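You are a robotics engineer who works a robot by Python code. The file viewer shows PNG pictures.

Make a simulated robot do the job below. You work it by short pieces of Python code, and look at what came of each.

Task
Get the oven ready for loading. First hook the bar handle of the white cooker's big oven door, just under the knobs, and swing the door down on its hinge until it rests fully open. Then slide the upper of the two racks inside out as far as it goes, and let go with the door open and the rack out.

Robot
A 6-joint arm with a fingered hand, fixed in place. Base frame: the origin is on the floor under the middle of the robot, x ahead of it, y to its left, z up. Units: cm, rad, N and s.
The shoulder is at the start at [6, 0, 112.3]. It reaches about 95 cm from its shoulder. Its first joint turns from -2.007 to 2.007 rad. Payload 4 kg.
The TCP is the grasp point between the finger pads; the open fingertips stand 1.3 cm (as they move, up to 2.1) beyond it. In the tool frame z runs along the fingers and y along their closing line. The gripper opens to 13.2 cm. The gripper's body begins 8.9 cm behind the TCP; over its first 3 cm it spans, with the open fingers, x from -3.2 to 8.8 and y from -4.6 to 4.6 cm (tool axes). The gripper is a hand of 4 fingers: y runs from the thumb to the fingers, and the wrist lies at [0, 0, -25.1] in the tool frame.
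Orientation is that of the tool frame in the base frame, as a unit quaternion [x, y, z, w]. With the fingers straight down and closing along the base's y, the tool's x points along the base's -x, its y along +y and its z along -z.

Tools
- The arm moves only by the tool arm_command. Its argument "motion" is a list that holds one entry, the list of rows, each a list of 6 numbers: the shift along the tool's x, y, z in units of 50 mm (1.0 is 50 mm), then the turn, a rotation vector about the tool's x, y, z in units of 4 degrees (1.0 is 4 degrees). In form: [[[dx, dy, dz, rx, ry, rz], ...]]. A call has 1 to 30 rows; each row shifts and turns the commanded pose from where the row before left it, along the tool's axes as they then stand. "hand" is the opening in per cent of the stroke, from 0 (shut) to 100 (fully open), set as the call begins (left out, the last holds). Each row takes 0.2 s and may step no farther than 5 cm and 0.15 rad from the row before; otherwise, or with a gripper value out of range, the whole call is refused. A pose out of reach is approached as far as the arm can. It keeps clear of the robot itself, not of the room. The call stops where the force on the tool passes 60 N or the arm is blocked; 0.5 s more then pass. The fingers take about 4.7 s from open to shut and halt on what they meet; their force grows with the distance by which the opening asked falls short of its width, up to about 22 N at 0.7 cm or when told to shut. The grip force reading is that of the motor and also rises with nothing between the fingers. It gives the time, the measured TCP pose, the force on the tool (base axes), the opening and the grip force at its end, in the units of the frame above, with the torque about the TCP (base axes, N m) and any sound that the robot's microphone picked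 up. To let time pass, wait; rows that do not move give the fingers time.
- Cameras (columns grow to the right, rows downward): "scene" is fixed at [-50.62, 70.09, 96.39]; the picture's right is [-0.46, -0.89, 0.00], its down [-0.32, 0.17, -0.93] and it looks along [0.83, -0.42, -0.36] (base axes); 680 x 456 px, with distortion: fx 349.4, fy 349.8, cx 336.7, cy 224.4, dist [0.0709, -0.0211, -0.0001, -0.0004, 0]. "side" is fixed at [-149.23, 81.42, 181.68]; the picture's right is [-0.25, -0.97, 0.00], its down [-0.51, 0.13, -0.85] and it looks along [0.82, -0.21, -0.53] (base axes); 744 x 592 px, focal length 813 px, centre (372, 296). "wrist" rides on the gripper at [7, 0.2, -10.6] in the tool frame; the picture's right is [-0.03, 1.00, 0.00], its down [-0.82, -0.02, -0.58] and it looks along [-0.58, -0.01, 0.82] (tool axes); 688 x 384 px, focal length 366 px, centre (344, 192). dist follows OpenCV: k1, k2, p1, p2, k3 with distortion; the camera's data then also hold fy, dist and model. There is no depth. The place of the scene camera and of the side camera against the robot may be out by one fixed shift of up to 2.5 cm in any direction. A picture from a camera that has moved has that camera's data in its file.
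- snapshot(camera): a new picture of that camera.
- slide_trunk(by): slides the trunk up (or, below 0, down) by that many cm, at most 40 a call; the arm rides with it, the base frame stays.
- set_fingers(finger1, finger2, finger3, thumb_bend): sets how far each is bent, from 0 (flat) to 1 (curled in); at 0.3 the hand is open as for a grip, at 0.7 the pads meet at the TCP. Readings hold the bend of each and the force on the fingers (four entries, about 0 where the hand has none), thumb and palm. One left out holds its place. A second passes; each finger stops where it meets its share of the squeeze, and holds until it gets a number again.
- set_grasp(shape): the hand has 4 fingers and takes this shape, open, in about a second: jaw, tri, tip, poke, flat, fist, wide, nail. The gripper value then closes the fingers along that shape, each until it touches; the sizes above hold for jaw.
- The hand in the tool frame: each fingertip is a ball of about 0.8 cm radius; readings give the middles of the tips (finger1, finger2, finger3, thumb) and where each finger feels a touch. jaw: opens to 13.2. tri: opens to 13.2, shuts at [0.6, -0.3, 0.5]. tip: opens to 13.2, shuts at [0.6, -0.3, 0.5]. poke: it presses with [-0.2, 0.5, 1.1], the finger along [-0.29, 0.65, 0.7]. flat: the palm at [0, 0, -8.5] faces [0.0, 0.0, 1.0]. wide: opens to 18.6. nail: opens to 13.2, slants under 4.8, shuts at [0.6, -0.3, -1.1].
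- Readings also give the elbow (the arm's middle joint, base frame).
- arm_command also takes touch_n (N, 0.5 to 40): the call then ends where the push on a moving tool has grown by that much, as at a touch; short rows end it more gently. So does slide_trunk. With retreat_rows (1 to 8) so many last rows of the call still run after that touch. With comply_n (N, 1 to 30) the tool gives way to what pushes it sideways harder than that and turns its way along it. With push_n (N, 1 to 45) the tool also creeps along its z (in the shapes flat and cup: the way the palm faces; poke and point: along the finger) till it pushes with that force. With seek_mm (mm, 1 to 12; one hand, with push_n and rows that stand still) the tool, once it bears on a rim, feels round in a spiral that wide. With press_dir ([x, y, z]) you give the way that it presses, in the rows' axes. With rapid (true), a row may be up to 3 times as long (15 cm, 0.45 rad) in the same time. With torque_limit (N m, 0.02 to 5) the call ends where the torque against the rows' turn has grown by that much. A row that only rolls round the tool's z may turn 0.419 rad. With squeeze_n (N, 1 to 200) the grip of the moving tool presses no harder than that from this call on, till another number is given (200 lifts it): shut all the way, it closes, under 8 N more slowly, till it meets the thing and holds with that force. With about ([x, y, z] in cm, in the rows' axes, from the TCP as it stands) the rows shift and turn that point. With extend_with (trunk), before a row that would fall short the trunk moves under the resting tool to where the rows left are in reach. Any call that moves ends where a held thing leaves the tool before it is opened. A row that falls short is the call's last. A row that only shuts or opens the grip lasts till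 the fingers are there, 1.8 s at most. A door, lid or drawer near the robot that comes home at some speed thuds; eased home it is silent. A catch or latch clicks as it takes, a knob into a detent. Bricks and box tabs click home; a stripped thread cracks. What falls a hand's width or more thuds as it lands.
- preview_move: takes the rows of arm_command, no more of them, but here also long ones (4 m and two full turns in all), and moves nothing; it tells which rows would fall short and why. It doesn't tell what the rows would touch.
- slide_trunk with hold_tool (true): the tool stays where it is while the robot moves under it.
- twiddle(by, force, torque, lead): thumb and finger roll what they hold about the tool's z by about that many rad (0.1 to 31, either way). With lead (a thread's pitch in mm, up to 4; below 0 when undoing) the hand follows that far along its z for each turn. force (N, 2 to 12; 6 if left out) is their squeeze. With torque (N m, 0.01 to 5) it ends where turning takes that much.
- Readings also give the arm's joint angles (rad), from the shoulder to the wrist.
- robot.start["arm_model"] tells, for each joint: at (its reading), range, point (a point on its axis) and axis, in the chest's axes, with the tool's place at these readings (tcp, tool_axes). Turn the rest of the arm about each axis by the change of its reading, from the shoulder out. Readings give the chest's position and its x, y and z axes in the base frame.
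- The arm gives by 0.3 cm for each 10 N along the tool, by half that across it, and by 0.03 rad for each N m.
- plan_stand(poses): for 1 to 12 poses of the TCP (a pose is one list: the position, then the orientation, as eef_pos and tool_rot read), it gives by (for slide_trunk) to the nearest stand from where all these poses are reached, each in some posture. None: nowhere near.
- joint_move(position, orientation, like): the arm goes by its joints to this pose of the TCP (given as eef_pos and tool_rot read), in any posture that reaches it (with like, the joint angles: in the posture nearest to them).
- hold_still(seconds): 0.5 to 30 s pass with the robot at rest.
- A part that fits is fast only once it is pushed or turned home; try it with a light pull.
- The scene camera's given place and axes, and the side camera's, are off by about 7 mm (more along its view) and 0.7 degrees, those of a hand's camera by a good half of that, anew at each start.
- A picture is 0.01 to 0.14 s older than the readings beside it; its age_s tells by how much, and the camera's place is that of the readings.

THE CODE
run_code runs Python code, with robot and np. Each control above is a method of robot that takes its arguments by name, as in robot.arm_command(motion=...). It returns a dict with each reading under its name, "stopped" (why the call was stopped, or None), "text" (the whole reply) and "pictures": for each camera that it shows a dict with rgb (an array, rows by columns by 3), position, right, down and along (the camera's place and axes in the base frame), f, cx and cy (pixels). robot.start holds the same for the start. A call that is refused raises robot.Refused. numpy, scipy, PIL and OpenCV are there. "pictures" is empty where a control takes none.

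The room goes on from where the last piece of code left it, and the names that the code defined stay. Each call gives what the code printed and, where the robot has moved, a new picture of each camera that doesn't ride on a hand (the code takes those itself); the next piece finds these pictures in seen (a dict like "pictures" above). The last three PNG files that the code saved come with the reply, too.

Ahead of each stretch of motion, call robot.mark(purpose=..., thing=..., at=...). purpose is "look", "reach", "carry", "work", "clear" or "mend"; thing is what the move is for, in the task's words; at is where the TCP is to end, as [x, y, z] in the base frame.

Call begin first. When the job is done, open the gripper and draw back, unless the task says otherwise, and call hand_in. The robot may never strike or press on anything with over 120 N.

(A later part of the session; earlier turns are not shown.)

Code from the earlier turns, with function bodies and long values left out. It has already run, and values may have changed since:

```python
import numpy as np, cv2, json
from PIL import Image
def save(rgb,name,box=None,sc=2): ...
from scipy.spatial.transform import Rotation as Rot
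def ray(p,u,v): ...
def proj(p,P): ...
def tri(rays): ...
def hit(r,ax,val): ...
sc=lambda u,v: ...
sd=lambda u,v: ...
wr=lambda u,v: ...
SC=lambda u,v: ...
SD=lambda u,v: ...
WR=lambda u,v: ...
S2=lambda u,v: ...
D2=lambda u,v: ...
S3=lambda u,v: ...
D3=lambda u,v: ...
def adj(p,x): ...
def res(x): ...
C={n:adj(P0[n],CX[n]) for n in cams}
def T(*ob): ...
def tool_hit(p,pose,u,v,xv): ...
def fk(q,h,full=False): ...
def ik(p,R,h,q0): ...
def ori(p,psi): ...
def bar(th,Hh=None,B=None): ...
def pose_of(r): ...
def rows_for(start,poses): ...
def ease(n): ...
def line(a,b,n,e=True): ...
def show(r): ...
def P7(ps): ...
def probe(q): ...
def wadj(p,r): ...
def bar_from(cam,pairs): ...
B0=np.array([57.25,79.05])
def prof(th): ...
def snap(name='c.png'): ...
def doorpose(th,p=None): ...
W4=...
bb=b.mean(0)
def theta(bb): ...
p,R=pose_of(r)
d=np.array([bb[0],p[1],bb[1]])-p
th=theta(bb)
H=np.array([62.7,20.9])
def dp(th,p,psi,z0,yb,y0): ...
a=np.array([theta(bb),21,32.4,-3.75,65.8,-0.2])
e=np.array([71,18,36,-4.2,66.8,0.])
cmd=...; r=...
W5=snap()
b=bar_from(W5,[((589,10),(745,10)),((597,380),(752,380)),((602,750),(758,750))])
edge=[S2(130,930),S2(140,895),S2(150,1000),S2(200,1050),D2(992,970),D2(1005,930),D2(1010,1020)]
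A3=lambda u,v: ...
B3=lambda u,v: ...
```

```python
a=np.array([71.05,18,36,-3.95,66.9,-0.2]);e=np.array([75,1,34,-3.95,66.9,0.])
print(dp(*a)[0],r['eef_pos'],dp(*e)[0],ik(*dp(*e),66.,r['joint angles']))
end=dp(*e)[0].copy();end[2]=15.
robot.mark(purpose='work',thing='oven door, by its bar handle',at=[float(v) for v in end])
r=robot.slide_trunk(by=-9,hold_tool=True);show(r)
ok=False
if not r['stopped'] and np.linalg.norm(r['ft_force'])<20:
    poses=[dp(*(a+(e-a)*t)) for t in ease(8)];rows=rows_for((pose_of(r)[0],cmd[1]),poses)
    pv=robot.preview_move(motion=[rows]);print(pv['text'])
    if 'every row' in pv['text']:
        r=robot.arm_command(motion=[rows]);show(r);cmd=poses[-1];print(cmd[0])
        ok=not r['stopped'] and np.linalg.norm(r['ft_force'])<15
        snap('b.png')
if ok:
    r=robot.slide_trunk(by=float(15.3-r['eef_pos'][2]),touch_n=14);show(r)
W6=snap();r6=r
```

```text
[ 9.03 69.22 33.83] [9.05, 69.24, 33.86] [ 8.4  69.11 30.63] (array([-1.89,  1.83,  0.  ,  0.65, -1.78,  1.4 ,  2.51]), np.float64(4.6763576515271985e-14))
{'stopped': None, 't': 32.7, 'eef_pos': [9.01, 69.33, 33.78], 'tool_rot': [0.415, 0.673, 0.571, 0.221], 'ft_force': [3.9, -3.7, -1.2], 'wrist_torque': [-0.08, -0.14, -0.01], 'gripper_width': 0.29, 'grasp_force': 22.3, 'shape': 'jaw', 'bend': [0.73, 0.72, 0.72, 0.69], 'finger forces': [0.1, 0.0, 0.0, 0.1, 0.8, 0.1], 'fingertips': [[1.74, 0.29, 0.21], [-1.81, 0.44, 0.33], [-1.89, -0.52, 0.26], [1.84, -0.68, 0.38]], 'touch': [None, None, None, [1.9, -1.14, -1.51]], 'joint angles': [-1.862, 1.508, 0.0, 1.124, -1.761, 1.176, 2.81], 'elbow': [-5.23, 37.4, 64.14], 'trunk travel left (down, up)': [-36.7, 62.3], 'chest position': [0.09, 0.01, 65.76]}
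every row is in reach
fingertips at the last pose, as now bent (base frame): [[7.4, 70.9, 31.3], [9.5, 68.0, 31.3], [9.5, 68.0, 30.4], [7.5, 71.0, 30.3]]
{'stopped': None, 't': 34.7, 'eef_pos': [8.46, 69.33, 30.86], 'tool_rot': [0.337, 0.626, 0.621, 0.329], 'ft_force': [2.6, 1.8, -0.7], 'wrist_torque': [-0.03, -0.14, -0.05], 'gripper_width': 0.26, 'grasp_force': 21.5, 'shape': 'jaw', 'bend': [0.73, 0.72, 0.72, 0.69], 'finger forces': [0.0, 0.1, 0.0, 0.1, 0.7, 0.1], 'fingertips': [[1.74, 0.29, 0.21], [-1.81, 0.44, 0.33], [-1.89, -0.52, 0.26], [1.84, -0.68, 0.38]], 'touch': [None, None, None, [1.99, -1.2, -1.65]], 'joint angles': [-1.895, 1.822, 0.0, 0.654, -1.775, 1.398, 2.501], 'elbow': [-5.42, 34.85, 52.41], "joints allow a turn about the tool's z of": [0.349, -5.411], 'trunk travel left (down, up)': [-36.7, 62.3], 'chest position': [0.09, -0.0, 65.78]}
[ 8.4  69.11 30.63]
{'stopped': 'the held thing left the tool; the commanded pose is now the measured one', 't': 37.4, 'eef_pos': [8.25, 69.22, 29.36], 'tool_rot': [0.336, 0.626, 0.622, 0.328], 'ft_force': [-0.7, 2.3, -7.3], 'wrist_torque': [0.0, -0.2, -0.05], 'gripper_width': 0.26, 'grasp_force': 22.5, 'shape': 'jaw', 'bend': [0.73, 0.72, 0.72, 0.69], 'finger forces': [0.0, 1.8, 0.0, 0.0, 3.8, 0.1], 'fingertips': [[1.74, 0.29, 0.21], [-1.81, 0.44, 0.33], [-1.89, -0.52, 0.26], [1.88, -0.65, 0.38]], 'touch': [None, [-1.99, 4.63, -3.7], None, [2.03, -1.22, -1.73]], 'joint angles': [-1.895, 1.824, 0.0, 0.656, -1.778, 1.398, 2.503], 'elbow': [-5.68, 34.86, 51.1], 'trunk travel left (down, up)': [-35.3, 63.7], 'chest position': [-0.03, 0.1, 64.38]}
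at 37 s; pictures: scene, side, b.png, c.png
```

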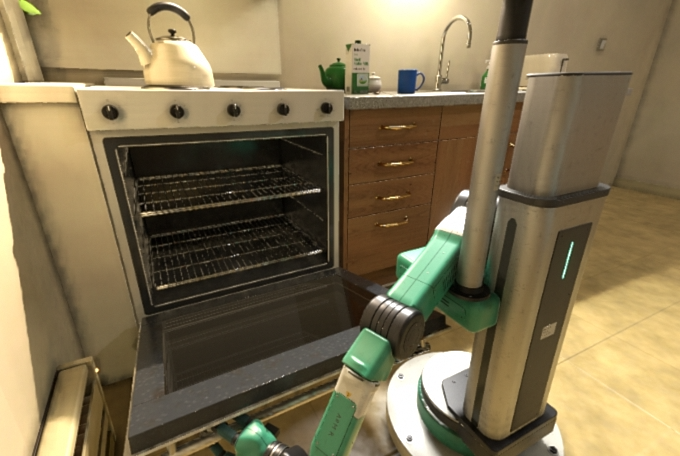

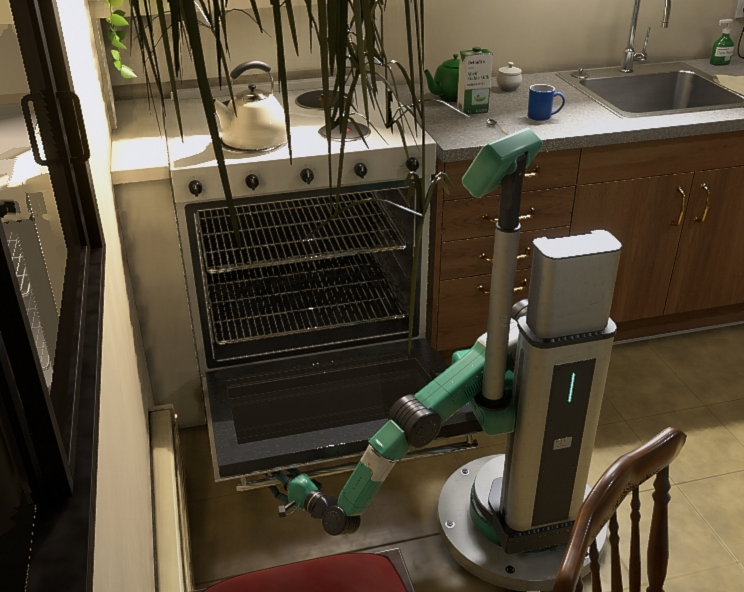

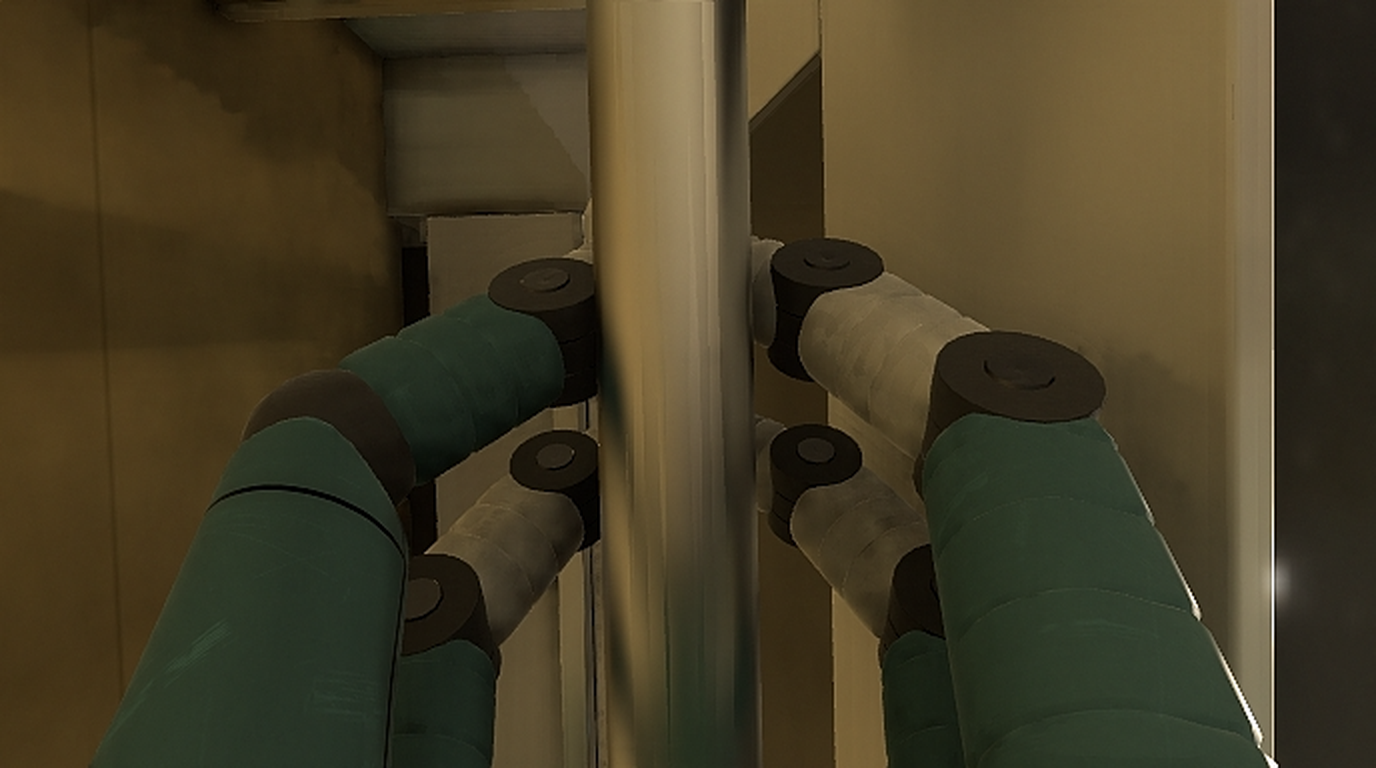

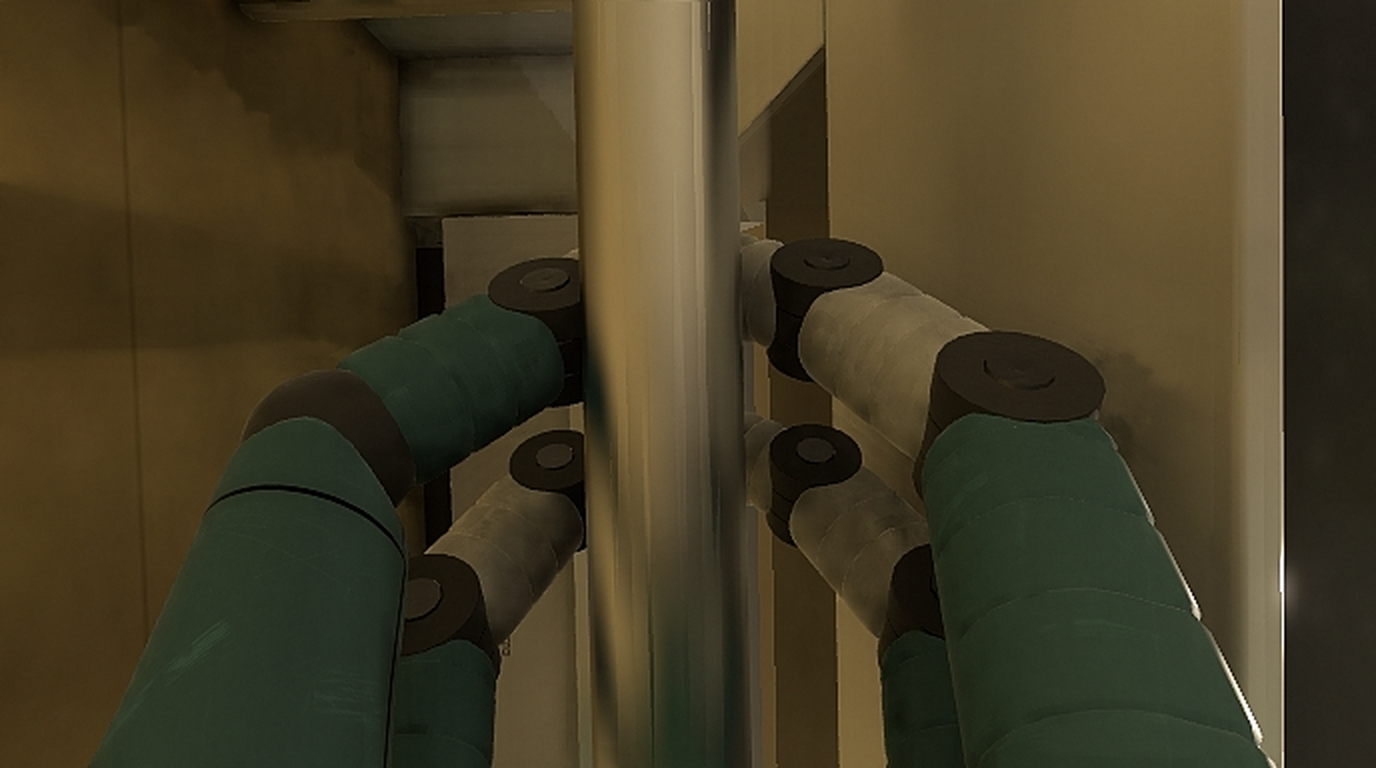

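```python
r=robot.slide_trunk(by=float(15.3-r['eef_pos'][2]),touch_n=17);show(r)
W6=snap();r6=r
```

```text
{'stopped': None, 't': 47.0, 'eef_pos': [8.34, 69.43, 15.68], 'tool_rot': [0.339, 0.626, 0.622, 0.325], 'ft_force': [1.2, -0.6, 3.7], 'wrist_torque': [0.03, 0.15, 0.0], 'gripper_width': 0.76, 'grasp_force': 4.1, 'shape': 'jaw', 'bend': [0.71, 0.72, 0.72, 0.7], 'finger forces': [4.1, 0.0, 0.0, 0.1, 0.0, 0.1], 'fingertips': [[1.76, 0.66, 0.25], [-1.81, 0.53, 0.05], [-1.81, -0.58, 0.09], [1.84, -0.33, 0.05]], 'touch': [[1.99, 2.39, -2.16], None, None, None], 'joint angles': [-1.894, 1.831, 0.0, 0.641, -1.775, 1.393, 2.503], 'elbow': [-5.68, 34.55, 37.3], 'trunk travel left (down, up)': [-21.3, 77.7], 'chest position': [0.02, 0.04, 50.81]}
at 47 s; pictures: scene, side, c.png
```

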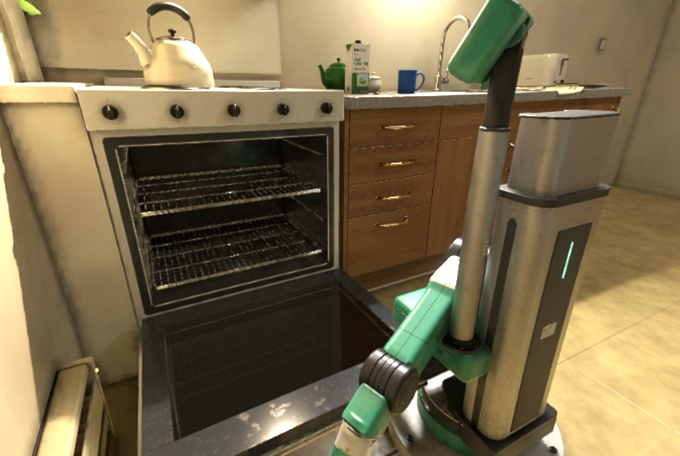

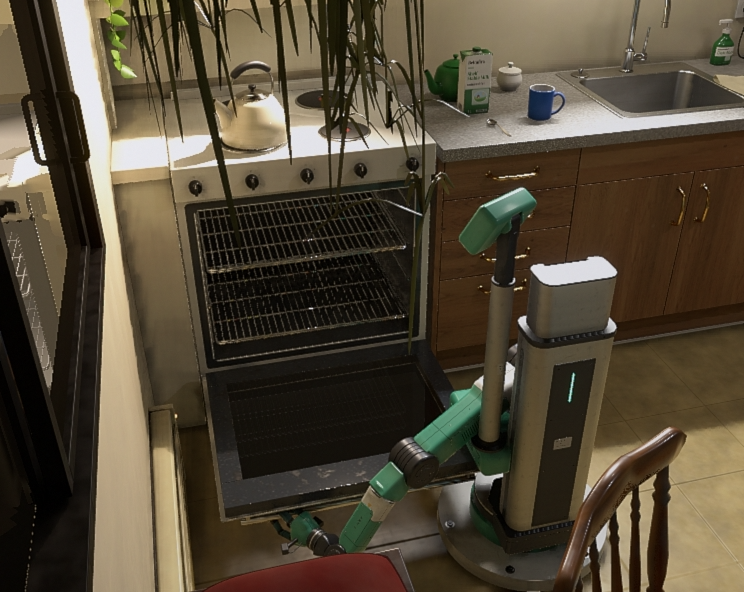

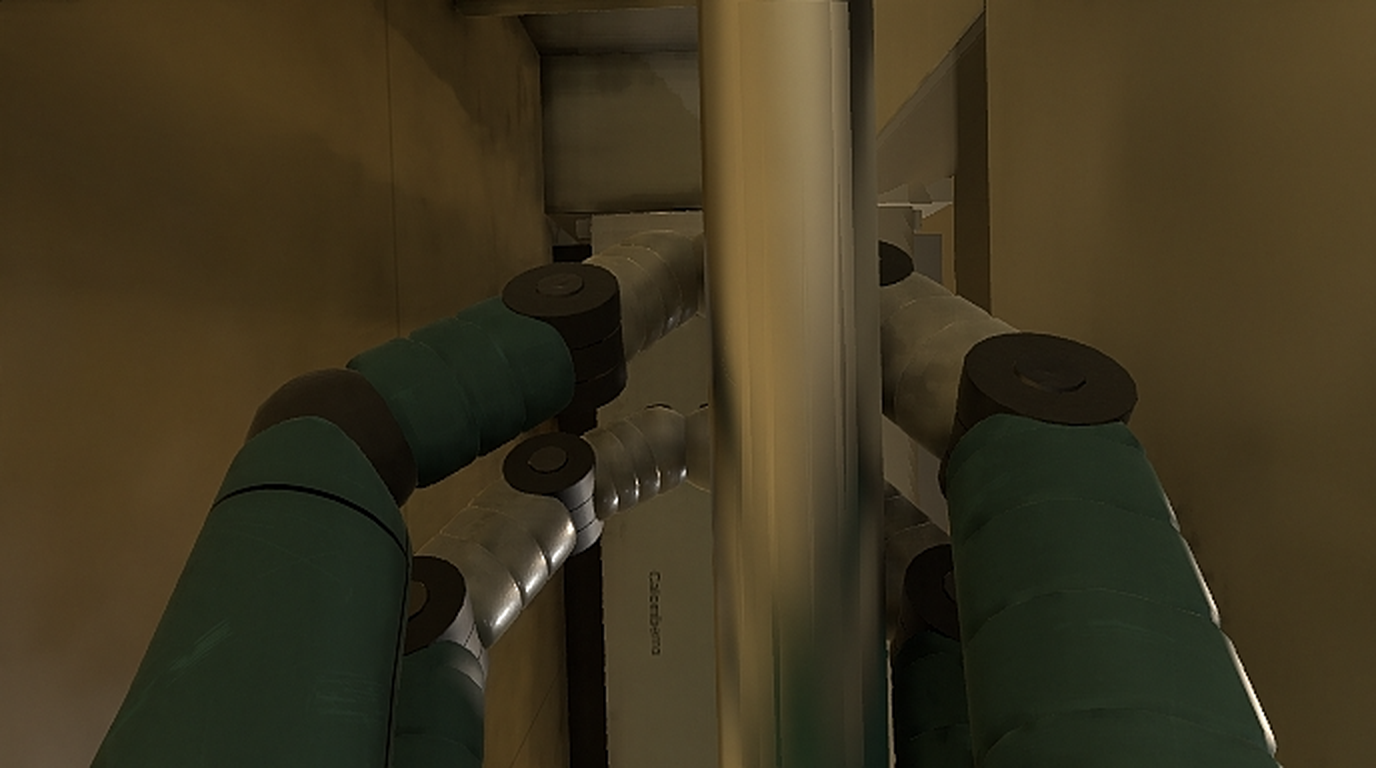

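```python
b=bar_from(W6,[((698,10),(874,10)),((711,380),(883,380)),((718,750),(893,750))]);print(b,theta(b.mean(0)),np.linalg.norm(b.mean(0)-H))
S88=seen
r=robot.slide_trunk(by=-1.2,touch_n=8);show(r)
W7=snap();r7=r
```

```text
[[ 4.21 16.9 ]
 [ 4.32 16.95]
 [ 4.09 16.92]] 88.5351447184965 58.62775562556065
{'stopped': 'the force on the tool changed by as much as was asked; the commanded pose is now the measured one', 't': 50.4, 'eef_pos': [8.23, 69.37, 15.4], 'tool_rot': [0.344, 0.627, 0.621, 0.321], 'ft_force': [2.2, -1.2, 5.5], 'wrist_torque': [0.04, 0.26, 0.05], 'gripper_width': 0.87, 'grasp_force': 22.5, 'shape': 'jaw', 'bend': [0.7, 0.72, 0.72, 0.71], 'finger forces': [5.5, 1.0, 0.0, 0.1, 0.1, 0.1], 'fingertips': [[1.76, 0.95, 0.34], [-1.81, 0.53, 0.05], [-1.82, -0.49, 0.13], [1.83, -0.08, 0.03]], 'touch': [[1.97, 2.59, -2.34], [-2.09, 2.68, -6.0], None, None], 'joint angles': [-1.894, 1.805, 0.0, 0.679, -1.773, 1.389, 2.525], 'elbow': [-5.81, 35.1, 37.72], 'trunk travel left (down, up)': [-20.8, 78.2], 'chest position': [-0.09, -0.07, 50.05]}
at 51 s; pictures: scene, side, c.png
```

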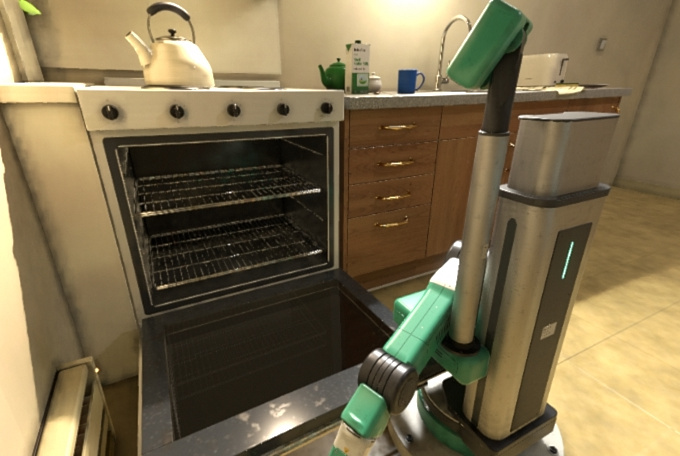

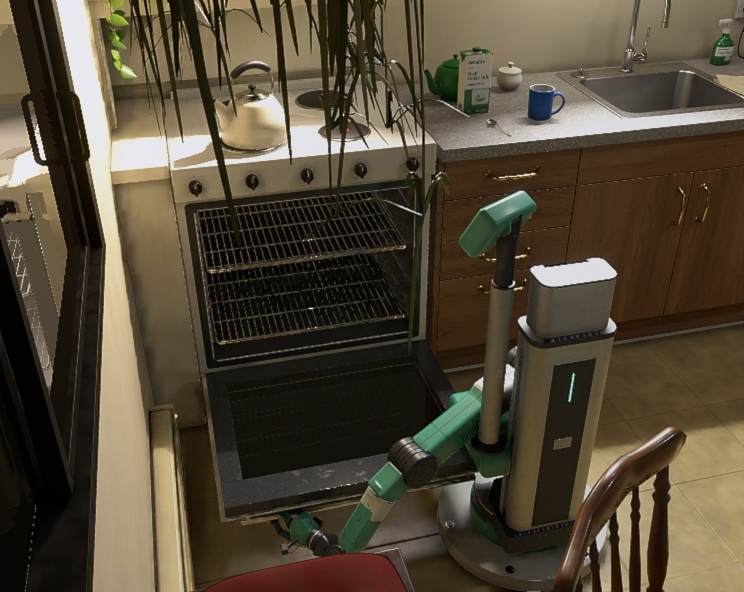

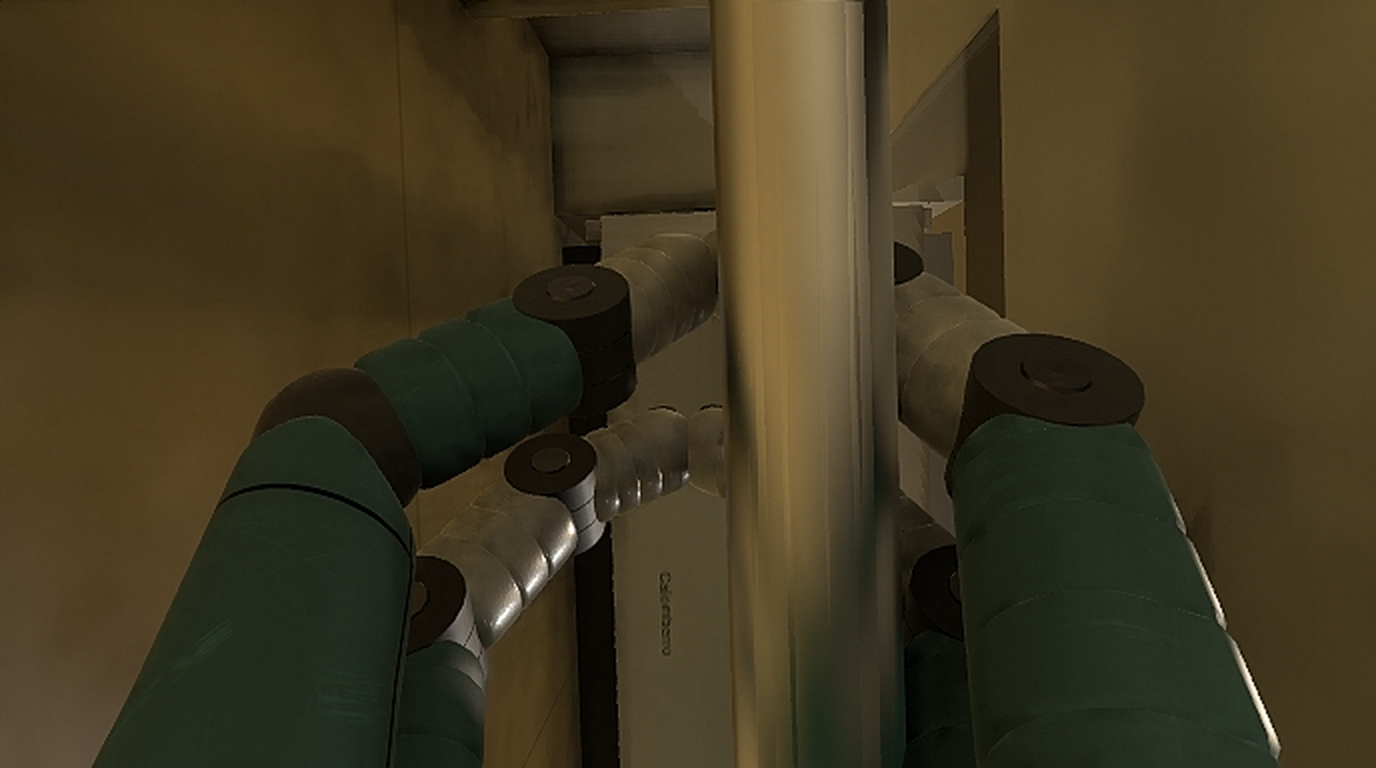

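```python
print('post',T(A3(222,820),B3(207,785)))
from scipy.interpolate import PchipInterpolator
def wpose(w,psi,roll=0,p=0):
    R=ori(p,psi)@Rot.from_rotvec([0,0,np.radians(roll)]).as_matrix();return np.array(w)+25.1*R[:,2],R
p,R=pose_of(r);w0=p-25.1*R[:,2];print(w0,R)
K=np.array([[*w0,34.0,0],[-11.6,52.8,15.3,48,0],[-10.6,50.2,15.4,64,0],[-10.3,49.5,18,76,0],[-10,49.3,27,78,-4],[-7,49,40,66,-12],[6,48,52,36,-10],[22,47,56,10,-2],[33,46.5,56.6,0,0]])
tt=np.array([0,1.6,3,4,4.9,5.9,7.1,8.3,10])
sp=PchipInterpolator(np.r_[-1,tt,11],np.r_[K[:1],K,K[-1:]])
q=np.array(r['joint angles'])
hp=np.array([[sx*1.8,sy*y,z] for sx in(-1,1) for sy in(-1,1) for y,z in[(4.3,.6),(5.3,-1.4),(5.5,-4.3),(3.7,-8.9)]]+[[-2.4,0,-9.7],[-2.4,3.7,-12],[-2.4,-3.7,-12],[8,0,-10.6]])
def clear(ps):
    P=ps[0]+hp@ps[1].T
    dd=np.hypot(np.maximum(0,0.5-P[:,0]),np.maximum(0,np.maximum(22.3-P[:,2],P[:,2]-26.6))).min()-.9
    db=np.hypot(P[:,0]-4.25,P[:,2]-16.9).min()-1.85
    dpst=np.sqrt((P[:,0]-4.25)**2+(P[:,1]-76.7)**2+np.maximum(0,np.maximum(16.9-P[:,2],P[:,2]-22.3))**2).min()-1.7
    return np.array([dd,db,dpst])
for t in np.linspace(0,10,31):
    k=sp(t);ps=wpose(k[:3],k[3],k[4]);q,e=ik(*ps,50.2,q);print(round(t,1),ps[0],q,round(e,2),clear(ps))
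for xx in (70,60,50,40,30,20):
    q,e=ik(np.array([xx,46.5,56.6]),ori(0,0),50.2,q);print(xx,q,round(e,2))
```

```text
post (array([ 9.86, 76.94, 44.67]), [0.15, 0.15])
[-12.59  55.37  15.97] [[-0.56  0.03  0.83]
 [ 0.83 -0.01  0.56]
 [ 0.02  1.   -0.02]]
0.0 [ 8.21 69.4  15.97] [-1.9   1.81  0.    0.67 -1.78  1.41  2.5 ] 0.0 [-0.07  1.04  4.77]
0.3 [ 8.04 69.58 15.9 ] [-1.9   1.8   0.    0.69 -1.8   1.4   2.51] 0.0 [0.   1.11 4.51]
0.7 [ 7.54 70.02 15.72] [-1.89  1.79  0.    0.73 -1.85  1.38  2.55] 0.0 [0.18 1.3  3.87]
1.0 [ 6.8  70.56 15.51] [-1.89  1.78  0.    0.79 -1.91  1.36  2.6 ] 0.0 [0.39 1.58 3.05]
1.3 [ 5.91 71.1  15.35] [-1.89  1.76  0.    0.84 -1.98  1.34  2.65] 0.0 [0.55 1.02 2.29]
1.7 [ 5.02 71.53 15.3 ] [-1.89  1.74  0.    0.89 -2.04  1.33  2.7 ] 0.0 [0.6  0.86 1.84]
2.0 [ 4.07 71.86 15.31] [-1.89  1.73  0.    0.95 -2.11  1.32  2.74] 0.0 [0.59 1.13 1.79]
2.3 [ 2.98 72.13 15.33] [-1.89  1.71  0.    1.   -2.18  1.31  2.79] 0.0 [0.57 0.93 2.21]
2.7 [ 1.75 72.41 15.36] [-1.89  1.7   0.    1.04 -2.26  1.31  2.84] 0.0 [0.54 0.98 3.02]
3.0 [ 0.4  72.76 15.4 ] [-1.89  1.69  0.    1.07 -2.33  1.3   2.87] 0.0 [0.55 1.57 2.93]
3.3 [-1.32 73.26 15.79] [-1.89  1.67  0.    1.11 -2.42  1.3   2.9 ] 0.0 [0.48 3.01 3.4 ]
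3.7 [-3.14 73.69 16.72] [-1.89  1.64  0.    1.16 -2.5   1.29  2.94] 0.0 [1.27 5.02 4.54]
4.0 [-4.23 73.85 18.  ] [-1.89  1.6   0.    1.21 -2.55  1.29  2.96] 0.0 [1.94 5.47 5.42]
4.3 [-4.61 73.88 20.46] [-1.89  1.54  0.    1.29 -2.58  1.3   2.96] 0.0 [2.38 5.1  5.74]
4.7 [-4.82 73.89 24.24] [-1.89  1.44  0.    1.39 -2.59  1.3   2.94] 0.0 [3.06 5.81 5.78]
5.0 [-4.61 73.81 28.18] [-1.88  1.34  0.    1.48 -2.59  1.3   2.9 ] 0.0 [1.99 7.44 5.69]
5.3 [-2.67 73.42 32.57] [-1.87  1.23  0.    1.57 -2.55  1.29  2.82] 0.0 [0.57 9.87 6.67]
5.7 [ 0.62 72.65 37.12] [-1.85  1.12  0.    1.65 -2.48  1.28  2.72] 0.0 [ 4.18 13.52  9.86]
6.0 [ 4.46 71.56 41.15] [-1.82  1.02  0.    1.71 -2.4   1.26  2.66] 0.0 [ 7.9  16.78 12.97]
6.3 [10.31 69.66 45.07] [-1.76  0.93  0.    1.77 -2.31  1.26  2.62] 0.0 [11.82 20.79 17.79]
6.7 [17.47 66.88 48.69] [-1.68  0.84  0.    1.82 -2.23  1.26  2.57] 0.0 [15.44 25.97 24.34]
7.0 [24.44 63.68 51.43] [-1.6   0.77  0.    1.85 -2.15  1.27  2.53] 0.0 [18.2  31.19 29.88]
7.3 [30.74 60.44 53.13] [-1.51  0.73  0.    1.85 -2.09  1.27  2.51] 0.0 [19.92 35.22 33.97]
7.7 [37.28 56.78 54.53] [-1.41  0.71  0.    1.84 -2.04  1.28  2.51] 0.0 [21.37 39.32 39.09]
8.0 [42.99 53.41 55.54] [-1.31  0.7   0.    1.8  -2.    1.28  2.51] 0.0 [22.44 42.9  44.18]
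8.3 [47.04 51.21 56.02] [-1.24  0.71  0.    1.77 -1.98  1.27  2.51] 0.0 [22.96 45.54 47.86]
8.7 [50.25 49.74 56.22] [-1.18  0.72  0.    1.73 -1.97  1.26  2.49] 0.0 [23.18 47.69 50.66]
9.0 [53.25 48.45 56.38] [-1.13  0.74  0.    1.68 -1.97  1.24  2.47] 0.0 [23.36 49.79 53.34]
9.3 [55.75 47.43 56.5 ] [-1.08  0.76  0.    1.63 -1.97  1.23  2.46] 0.0 [23.49 51.6  55.62]
9.7 [57.46 46.75 56.58] [-1.06  0.77  0.    1.6  -1.96  1.22  2.44] 0.0 [23.57 52.87 57.21]
10.0 [58.1 46.5 56.6] [-1.05  0.78  0.    1.59 -1.96  1.21  2.44] 0.0 [23.6  53.35 57.8 ]
70 [-0.87  0.94  0.    1.23 -2.01  1.01  2.29] 0.0
60 [-1.02  0.8   0.    1.54 -1.98  1.18  2.42] 0.0
50 [-1.19  0.71  0.    1.74 -1.87  1.33  2.49] 0.0
40 [-1.38  0.66  0.    1.86 -1.72  1.46  2.53] 0.0
30 [-1.6   0.64  0.    1.89 -1.55  1.58  2.54] 0.0
20 [-1.81  0.67  0.    1.84 -1.38  1.71  2.52] 0.0
at 51 s; pictures: none, as the robot has not moved
```

```python
K=np.array([[*w0,34.0,1,1.55],[-11.6,52.7,15.55,48,0,0.8],[-10.6,50.2,15.3,64,0,0],[-10.3,49.5,18,76,0,0],[-10.2,49.3,27,79,-3,0],[-9.6,49.2,35,77,-8,0],[-4,48.8,45,60,-12,0],[6,48,52,36,-10,0],[22,47,56,10,-2,0],[36,46.5,56.6,0,0,0]])
tt=np.array([0,1.6,3,4,4.9,5.6,6.5,7.3,8.5,10])
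sp=PchipInterpolator(tt,K)
def sample(t0,t1,n,ramp=3,wrot=0.45):
    ts=np.linspace(t0,t1,400);ps=[wpose(k[:3],k[3],k[4],k[5]) for k in sp(ts)]
    ds=[np.hypot(np.linalg.norm(b[0]-a[0]),wrot*np.degrees(Rot.from_matrix(a[1].T@b[1]).magnitude())) for a,b in zip(ps,ps[1:])]
    S=np.r_[0,np.cumsum(ds)];v=np.minimum(1,np.minimum(np.arange(1,n+1)/ramp,np.arange(n,0,-1)/ramp));u=np.cumsum(v)/v.sum()*S[-1]
    return [wpose(k[:3],k[3],k[4],k[5]) for k in sp(np.interp(u,S,ts))]
pa=sample(0,5.6,19,wrot=.8);pb=sample(5.6,10,25,ramp=4)
print(np.min([clear(a) for a in pa+pb],0),[clear(a)[0].round(1) for a in pa+pb[:5]])
ra=[[0.]*6]+rows_for(pose_of(r),pa);rb=rows_for(pa[-1],pb)
pv=robot.preview_move(motion=[ra]);print(pv['text'])
pv2=robot.preview_move(motion=[rows_for(pose_of(r),(pa+pb)[1::2])]);print(pv2['text'])
if 'every row' in pv['text'] and 'every row' in pv2['text']:
    robot.mark(purpose='clear',thing='bar handle of the oven door',at=[float(v) for v in pa[-1][0]])
    r=robot.arm_command(motion=[ra[:1]],hand=53);show(r)
    if not r['stopped'] and np.linalg.norm(r['ft_force'])<4:
        r=robot.arm_command(motion=[rows_for(pose_of(r),pa)]);show(r);cmd=pa[-1]
        if not r['stopped'] and np.linalg.norm(r['ft_force'])<3:
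            robot.mark(purpose='reach',thing='upper rack',at=[70.5,46.5,56.6])
            r=robot.arm_command(motion=[rows_for(pose_of(r),pb)],hand=30);show(r);cmd=pb[-1]
    W8=snap();r8=r
```

```text
[0.37 0.86 1.87] [np.float64(0.4), np.float64(0.4), np.float64(0.5), np.float64(0.5), np.float64(0.5), np.float64(0.6), np.float64(0.6), np.float64(0.6), np.float64(0.7), np.float64(0.5), np.float64(1.1), np.float64(1.7), np.float64(2.6), np.float64(3.2), np.float64(2.9), np.float64(2.6), np.float64(2.3), np.float64(2.7), np.float64(3.2), np.float64(3.8), np.float64(4.9), np.float64(6.4), np.float64(7.8), np.float64(9.6)]
every row is in reach
fingertips at the last pose, as now bent (base frame): [[-5.8, 74.3, 35.2], [-2.4, 73.4, 35.5], [-2.2, 73.3, 34.3], [-5.7, 74.1, 34.0]]
every row is in reach
fingertips at the last pose, as now bent (base frame): [[61.2, 48.4, 57.8], [61.0, 44.8, 57.5], [61.1, 44.8, 56.2], [61.1, 48.4, 56.4]]
{'stopped': None, 't': 54.9, 'eef_pos': [8.23, 69.36, 15.36], 'tool_rot': [0.344, 0.626, 0.622, 0.321], 'ft_force': [0.3, 0.2, -0.5], 'mean force': [0.34, -0.15, 0.44], 'wrist_torque': [-0.01, -0.01, -0.02], 'gripper_width': 7.13, 'grasp_force': 0.1, 'shape': 'jaw', 'bend': [0.49, 0.48, 0.48, 0.48], 'finger forces': [0.2, 0.1, 0.1, 0.0, 0.0, 0.0], 'fingertips': [[1.78, 4.32, 0.56], [-1.82, 4.38, 0.49], [-1.77, -4.56, 0.52], [1.79, -4.33, 0.52]], 'joint angles': [-1.894, 1.808, 0.0, 0.674, -1.775, 1.391, 2.522], 'elbow': [-5.84, 35.02, 37.45], "joints allow a turn about the tool's z of": [0.349, -5.411], 'trunk travel left (down, up)': [-20.8, 78.2], 'chest position': [-0.09, -0.05, 50.05]}
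{'stopped': None, 't': 59.1, 'eef_pos': [-3.94, 73.82, 34.66], 'tool_rot': [0.029, 0.709, 0.692, 0.129], 'ft_force': [0.0, -1.0, 0.8], 'wrist_torque': [-0.02, 0.0, 0.0], 'gripper_width': 6.99, 'grasp_force': 0.1, 'shape': 'jaw', 'bend': [0.49, 0.49, 0.49, 0.49], 'finger forces': [0.0, 0.0, 0.0, 0.0, 0.0, 0.1], 'fingertips': [[1.78, 4.32, 0.56], [-1.84, 4.37, 0.51], [-1.81, -4.3, 0.55], [1.83, -4.25, 0.5]], 'joint angles': [-1.878, 1.176, 0.0, 1.599, -2.58, 1.251, 2.806], 'elbow': [-5.42, 35.62, 61.75], "joints allow a turn about the tool's z of": [0.175, -5.76], 'trunk travel left (down, up)': [-20.8, 78.2], 'chest position': [-0.09, -0.06, 50.05]}
{'stopped': None, 't': 64.6, 'eef_pos': [60.87, 46.22, 56.92], 'tool_rot': [0.499, 0.496, 0.504, 0.501], 'ft_force': [0.4, 0.4, 0.2], 'wrist_torque': [-0.06, 0.01, -0.01], 'gripper_width': 3.92, 'grasp_force': 0.0, 'shape': 'jaw', 'bend': [0.58, 0.58, 0.58, 0.58], 'finger forces': [0.1, 0.1, 0.0, 0.1, 0.1, 0.0], 'fingertips': [[1.76, 2.72, 0.47], [-1.79, 2.83, 0.57], [-1.8, -2.77, 0.53], [1.81, -2.67, 0.54]], 'joint angles': [-0.998, 0.798, 0.0, 1.531, -1.995, 1.173, 2.424], 'elbow': [22.46, 25.71, 74.44], "joints allow a turn about the tool's z of": [0.524, -5.411], 'trunk travel left (down, up)': [-20.8, 78.2], 'chest position': [-0.09, -0.05, 50.05]}
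at 65 s; pictures: scene, side, c.png
```

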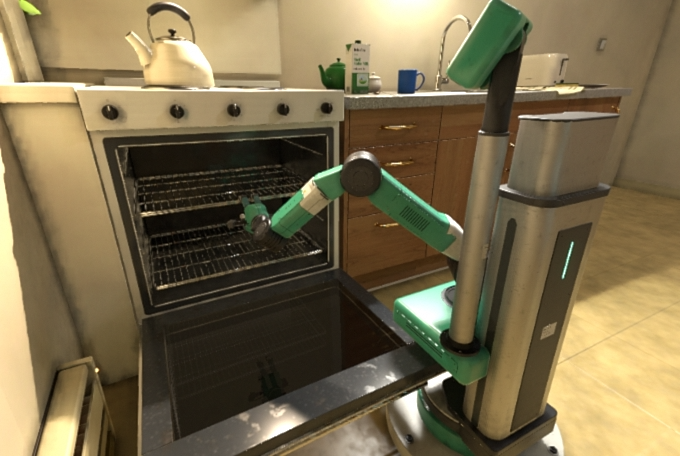

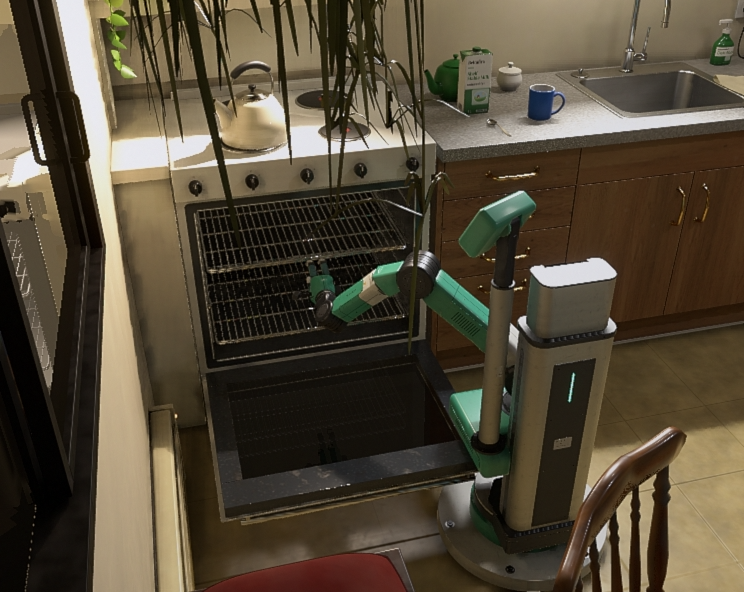

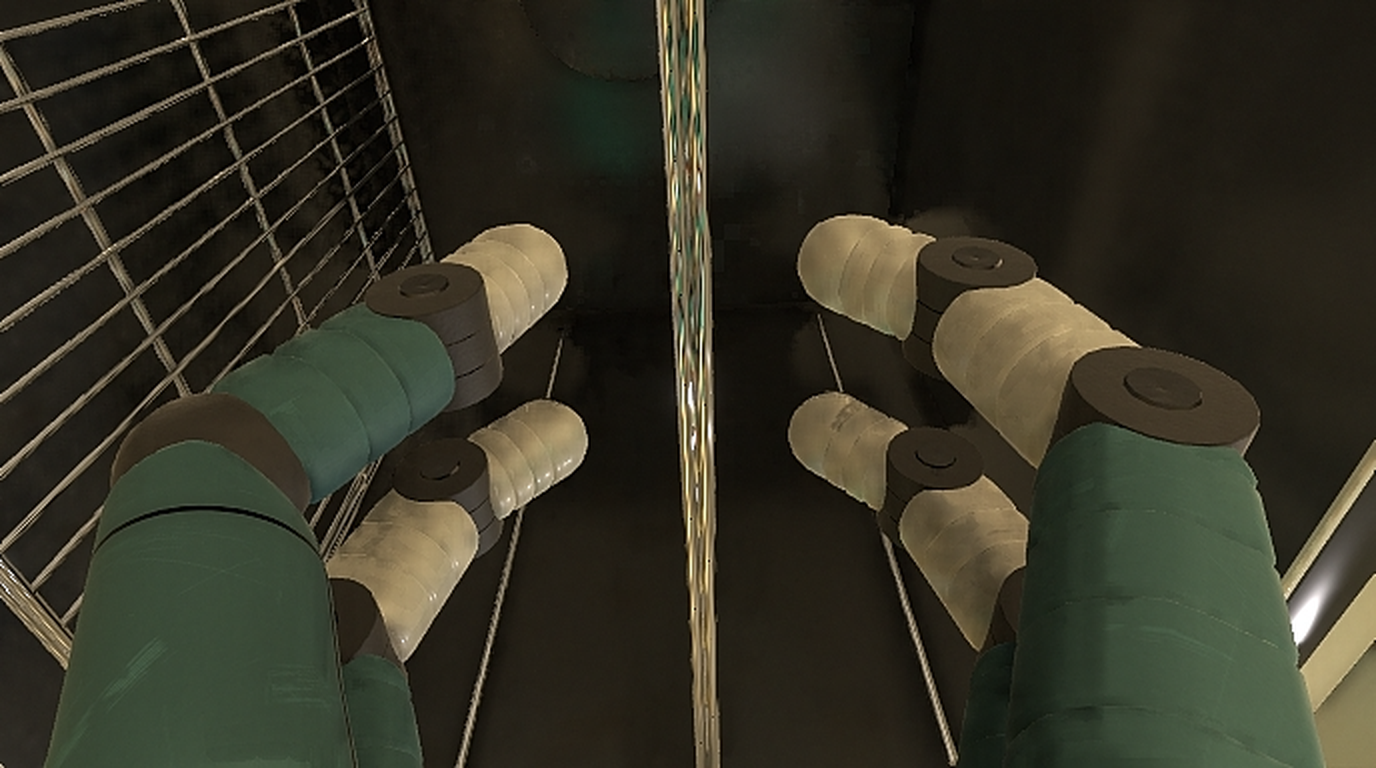

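```python
for cam in (W8,wadj(W8,r8)):
    print([hit(ray(cam,u/2-.5,v/2-.5),0,69.) for u,v in [(655,10),(705,10),(675,380),(713,380),(694,750),(720,750)]])
    print(' lower rack front',[hit(ray(cam,u/2-.5,v/2-.5),2,zz) for u,v in [(5,582),(65,650)] for zz in (30.7,31.2)])
for c,u,v in [A3(176,345),A3(711,271),B3(125,315),B3(717,242),('scene',120+780/7-.5,150+366/7-.5),('side',190+760/7-.5,185+523/7-.5)]:
    print(c,hit(ray(C[c],u,v),2,57.0))
save(W8['rgb'],'c.png',(300,0,400,200),5)
S_in=seen
```

```text
[array([69.  , 50.43, 56.19]), array([69.  , 50.39, 57.35]), array([69.  , 40.02, 56.22]), array([69.  , 39.97, 57.41]), array([69.  , 18.09, 56.22]), array([69.  , 18.03, 57.48])]
 lower rack front [array([68.61, 31.99, 30.7 ]), array([68.26, 32.4 , 31.2 ]), array([68.65, 27.74, 30.7 ]), array([68.29, 28.22, 31.2 ])]
[array([69.  , 50.74, 56.04]), array([69.  , 50.71, 57.2 ]), array([69.  , 40.28, 56.12]), array([69.  , 40.24, 57.31]), array([69.  , 18.09, 56.23]), array([69.  , 18.03, 57.51])]
 lower rack front [array([68.57, 32.23, 30.7 ]), array([68.22, 32.64, 31.2 ]), array([68.61, 27.96, 30.7 ]), array([68.25, 28.45, 31.2 ])]
scene [68.42 77.08 57.  ]
scene [68.91 15.97 57.  ]
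side [68.67 77.83 57.  ]
side [68.45 15.61 57.  ]
scene [69.17 50.   57.  ]
side [69.08 50.06 57.  ]
at 65 s; pictures: c.png
```

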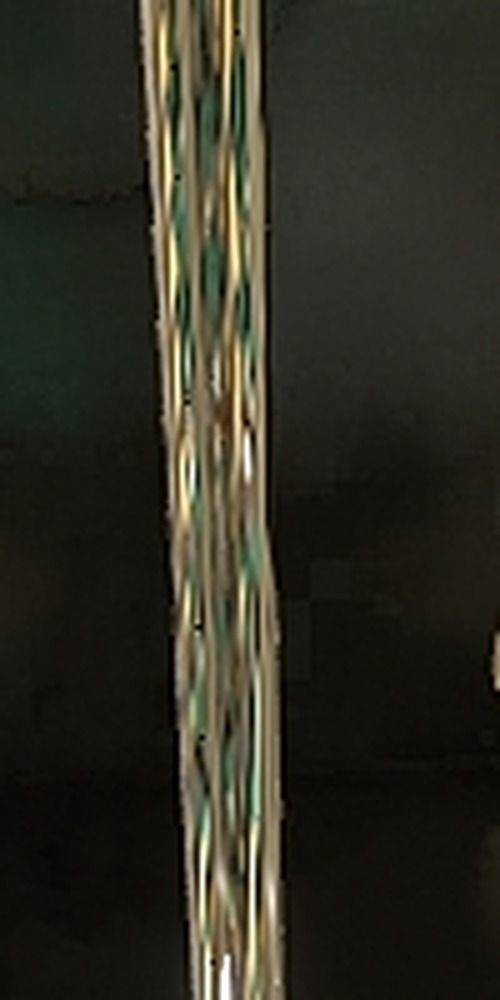

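```python
g2=(np.array([70.4,46.4,56.75]),ori(0,0))
robot.mark(purpose='reach',thing='upper rack',at=[float(v) for v in g2[0]])
r=robot.arm_command(motion=[rows_for(pose_of(r),line(pose_of(r),g2,9))],hand=22);show(r)
if not r['stopped'] and np.linalg.norm(r['ft_force'])<3:
    r=robot.arm_command(motion=[[[0.]*6]],hand=0);show(r)
W9=snap();r9=r
```

```text
{'stopped': None, 't': 67.0, 'eef_pos': [70.23, 46.35, 56.71], 'tool_rot': [0.501, 0.501, 0.499, 0.499], 'ft_force': [0.0, 0.7, 0.7], 'wrist_torque': [0.01, -0.01, 0.01], 'gripper_width': 2.84, 'grasp_force': 0.2, 'shape': 'jaw', 'bend': [0.61, 0.61, 0.61, 0.61], 'finger forces': [0.0, 0.0, 0.0, 0.0, 0.0, 0.1], 'fingertips': [[1.8, 2.15, 0.48], [-1.82, 2.26, 0.48], [-1.88, -2.26, 0.42], [1.87, -2.28, 0.53]], 'joint angles': [-0.869, 0.935, 0.0, 1.216, -2.004, 0.998, 2.281], 'elbow': [27.8, 25.48, 70.19], "joints allow a turn about the tool's z of": [0.698, -5.236], 'trunk travel left (down, up)': [-20.8, 78.2], 'chest position': [-0.09, -0.05, 50.05]}
{'stopped': None, 't': 68.8, 'eef_pos': [70.28, 46.34, 56.76], 'tool_rot': [0.502, 0.5, 0.499, 0.499], 'ft_force': [1.2, -0.7, 1.5], 'mean force': [0.39, 0.03, 1.12], 'wrist_torque': [0.01, -0.04, 0.01], 'gripper_width': 0.55, 'grasp_force': 21.8, 'shape': 'jaw', 'bend': [0.67, 0.67, 0.72, 0.72], 'finger forces': [18.8, 18.4, 17.3, 0.1, 18.0, 0.0], 'fingertips': [[1.77, 1.36, 0.43], [-1.77, 1.31, 0.36], [-1.82, -0.36, 0.32], [1.74, -0.37, 0.34]], 'touch': [[1.79, 0.87, 0.37], [-1.77, 0.89, 0.41], [-1.84, 0.13, 0.3], [1.75, 0.08, 0.29]], 'joint angles': [-0.867, 0.937, 0.0, 1.215, -2.005, 1.0, 2.281], 'elbow': [27.8, 25.48, 70.19], "joints allow a turn about the tool's z of": [0.698, -5.236], 'trunk travel left (down, up)': [-20.8, 78.2], 'chest position': [-0.09, -0.05,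 50.05]}
at 69 s; pictures: scene, side, c.png
```

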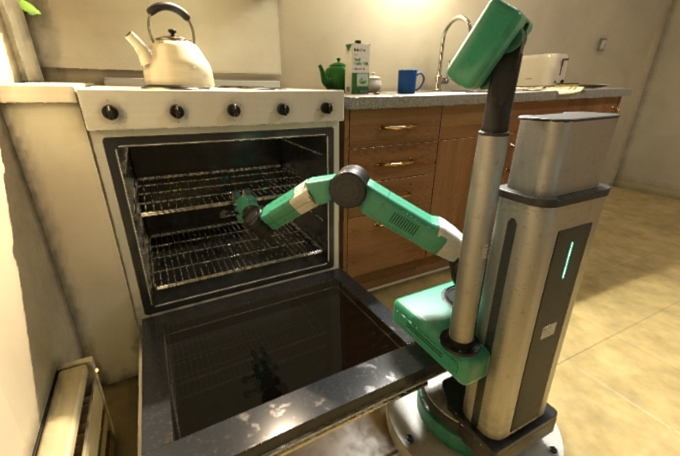

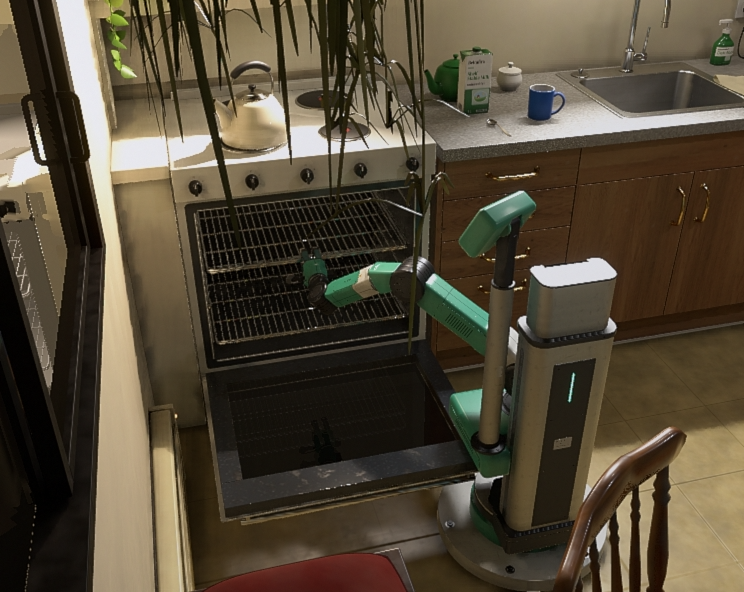

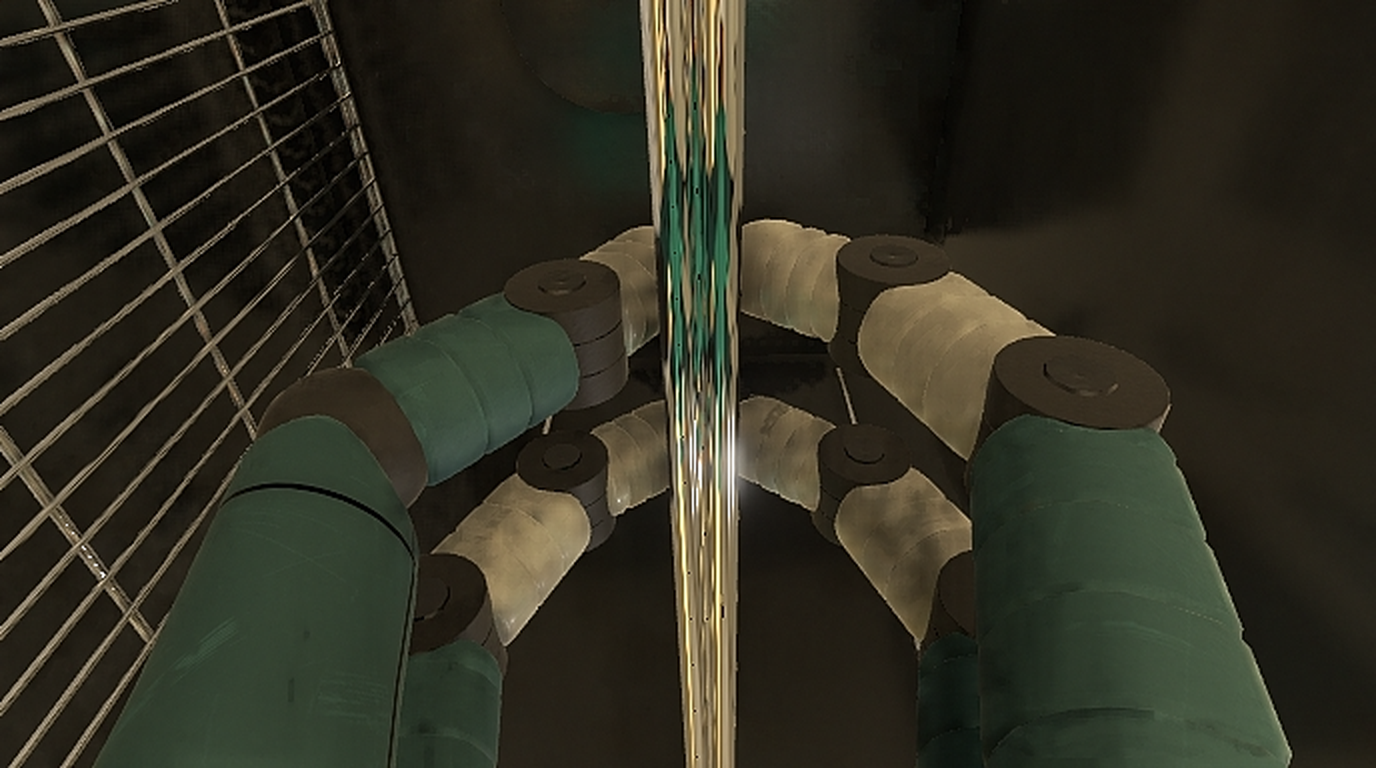

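```python
back=[hit(ray(C['scene'],120+u/7-.5,150+v/7-.5),2,57.0) for u,v in [(140,205),(1120,110)]];print(back)
depth=np.mean([b[0] for b in back])-69;L=min(36,0.72*depth);print(depth,L)
a=(pose_of(r)[0],ori(0,0));e=(a[0]-[L,0,0],a[1])
rows=rows_for(a,line(a,e,30,False))
pv=robot.preview_move(motion=[rows]);print(pv['text'])
if 'every row' in pv['text']:
    robot.mark(purpose='work',thing='upper rack',at=[float(v) for v in e[0]])
    r=robot.arm_command(motion=[rows],touch_n=20);show(r)
W10=snap();r10=r
```

```text
[array([116.55,  77.38,  57.  ]), array([117.48,  15.97,  57.  ])]
48.0114980568424 34.568278600926526
every row is in reach
fingertips at the last pose, as now bent (base frame): [[36.3, 48.2, 58.2], [36.3, 44.6, 58.3], [36.2, 44.6, 56.5], [36.2, 48.2, 56.4]]
{'stopped': "stopped in row 24: the force on the tool changed by as much as was asked; the commanded pose now lies on the row's line, as far along as the tool got", 't': 80.4, 'eef_pos': [44.33, 46.42, 56.78], 'tool_rot': [0.502, 0.5, 0.499, 0.499], 'ft_force': [1.4, -1.5, 0.1], 'wrist_torque': [0.05, -0.03, 0.01], 'gripper_width': 0.52, 'grasp_force': 22.5, 'shape': 'jaw', 'bend': [0.68, 0.68, 0.72, 0.71], 'finger forces': [19.2, 19.0, 19.3, 0.0, 18.5, 0.0], 'fingertips': [[1.76, 1.31, 0.36], [-1.8, 1.2, 0.43], [-1.81, -0.53, 0.39], [1.75, -0.46, 0.45]], 'touch': [[1.78, 0.75, 0.39], [-1.81, 0.85, 0.39], [-1.79, -0.05, 0.4], [1.76, 0.08, 0.41]], 'joint angles': [-1.293, 0.663, 0.0, 1.824, -1.791, 1.401, 2.508], 'elbow': [13.37, 25.79, 78.52], "joints allow a turn about the tool's z of": [0.349, -5.411], 'trunk travel left (down, up)': [-20.8, 78.2], 'chest position': [-0.09, -0.06, 50.05], 'stopped in row 24': "the force on the tool changed by as much as was asked; the commanded pose now lies on the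 row's line, as far along as the tool got"}
at 80 s; pictures: scene, side, c.png
```

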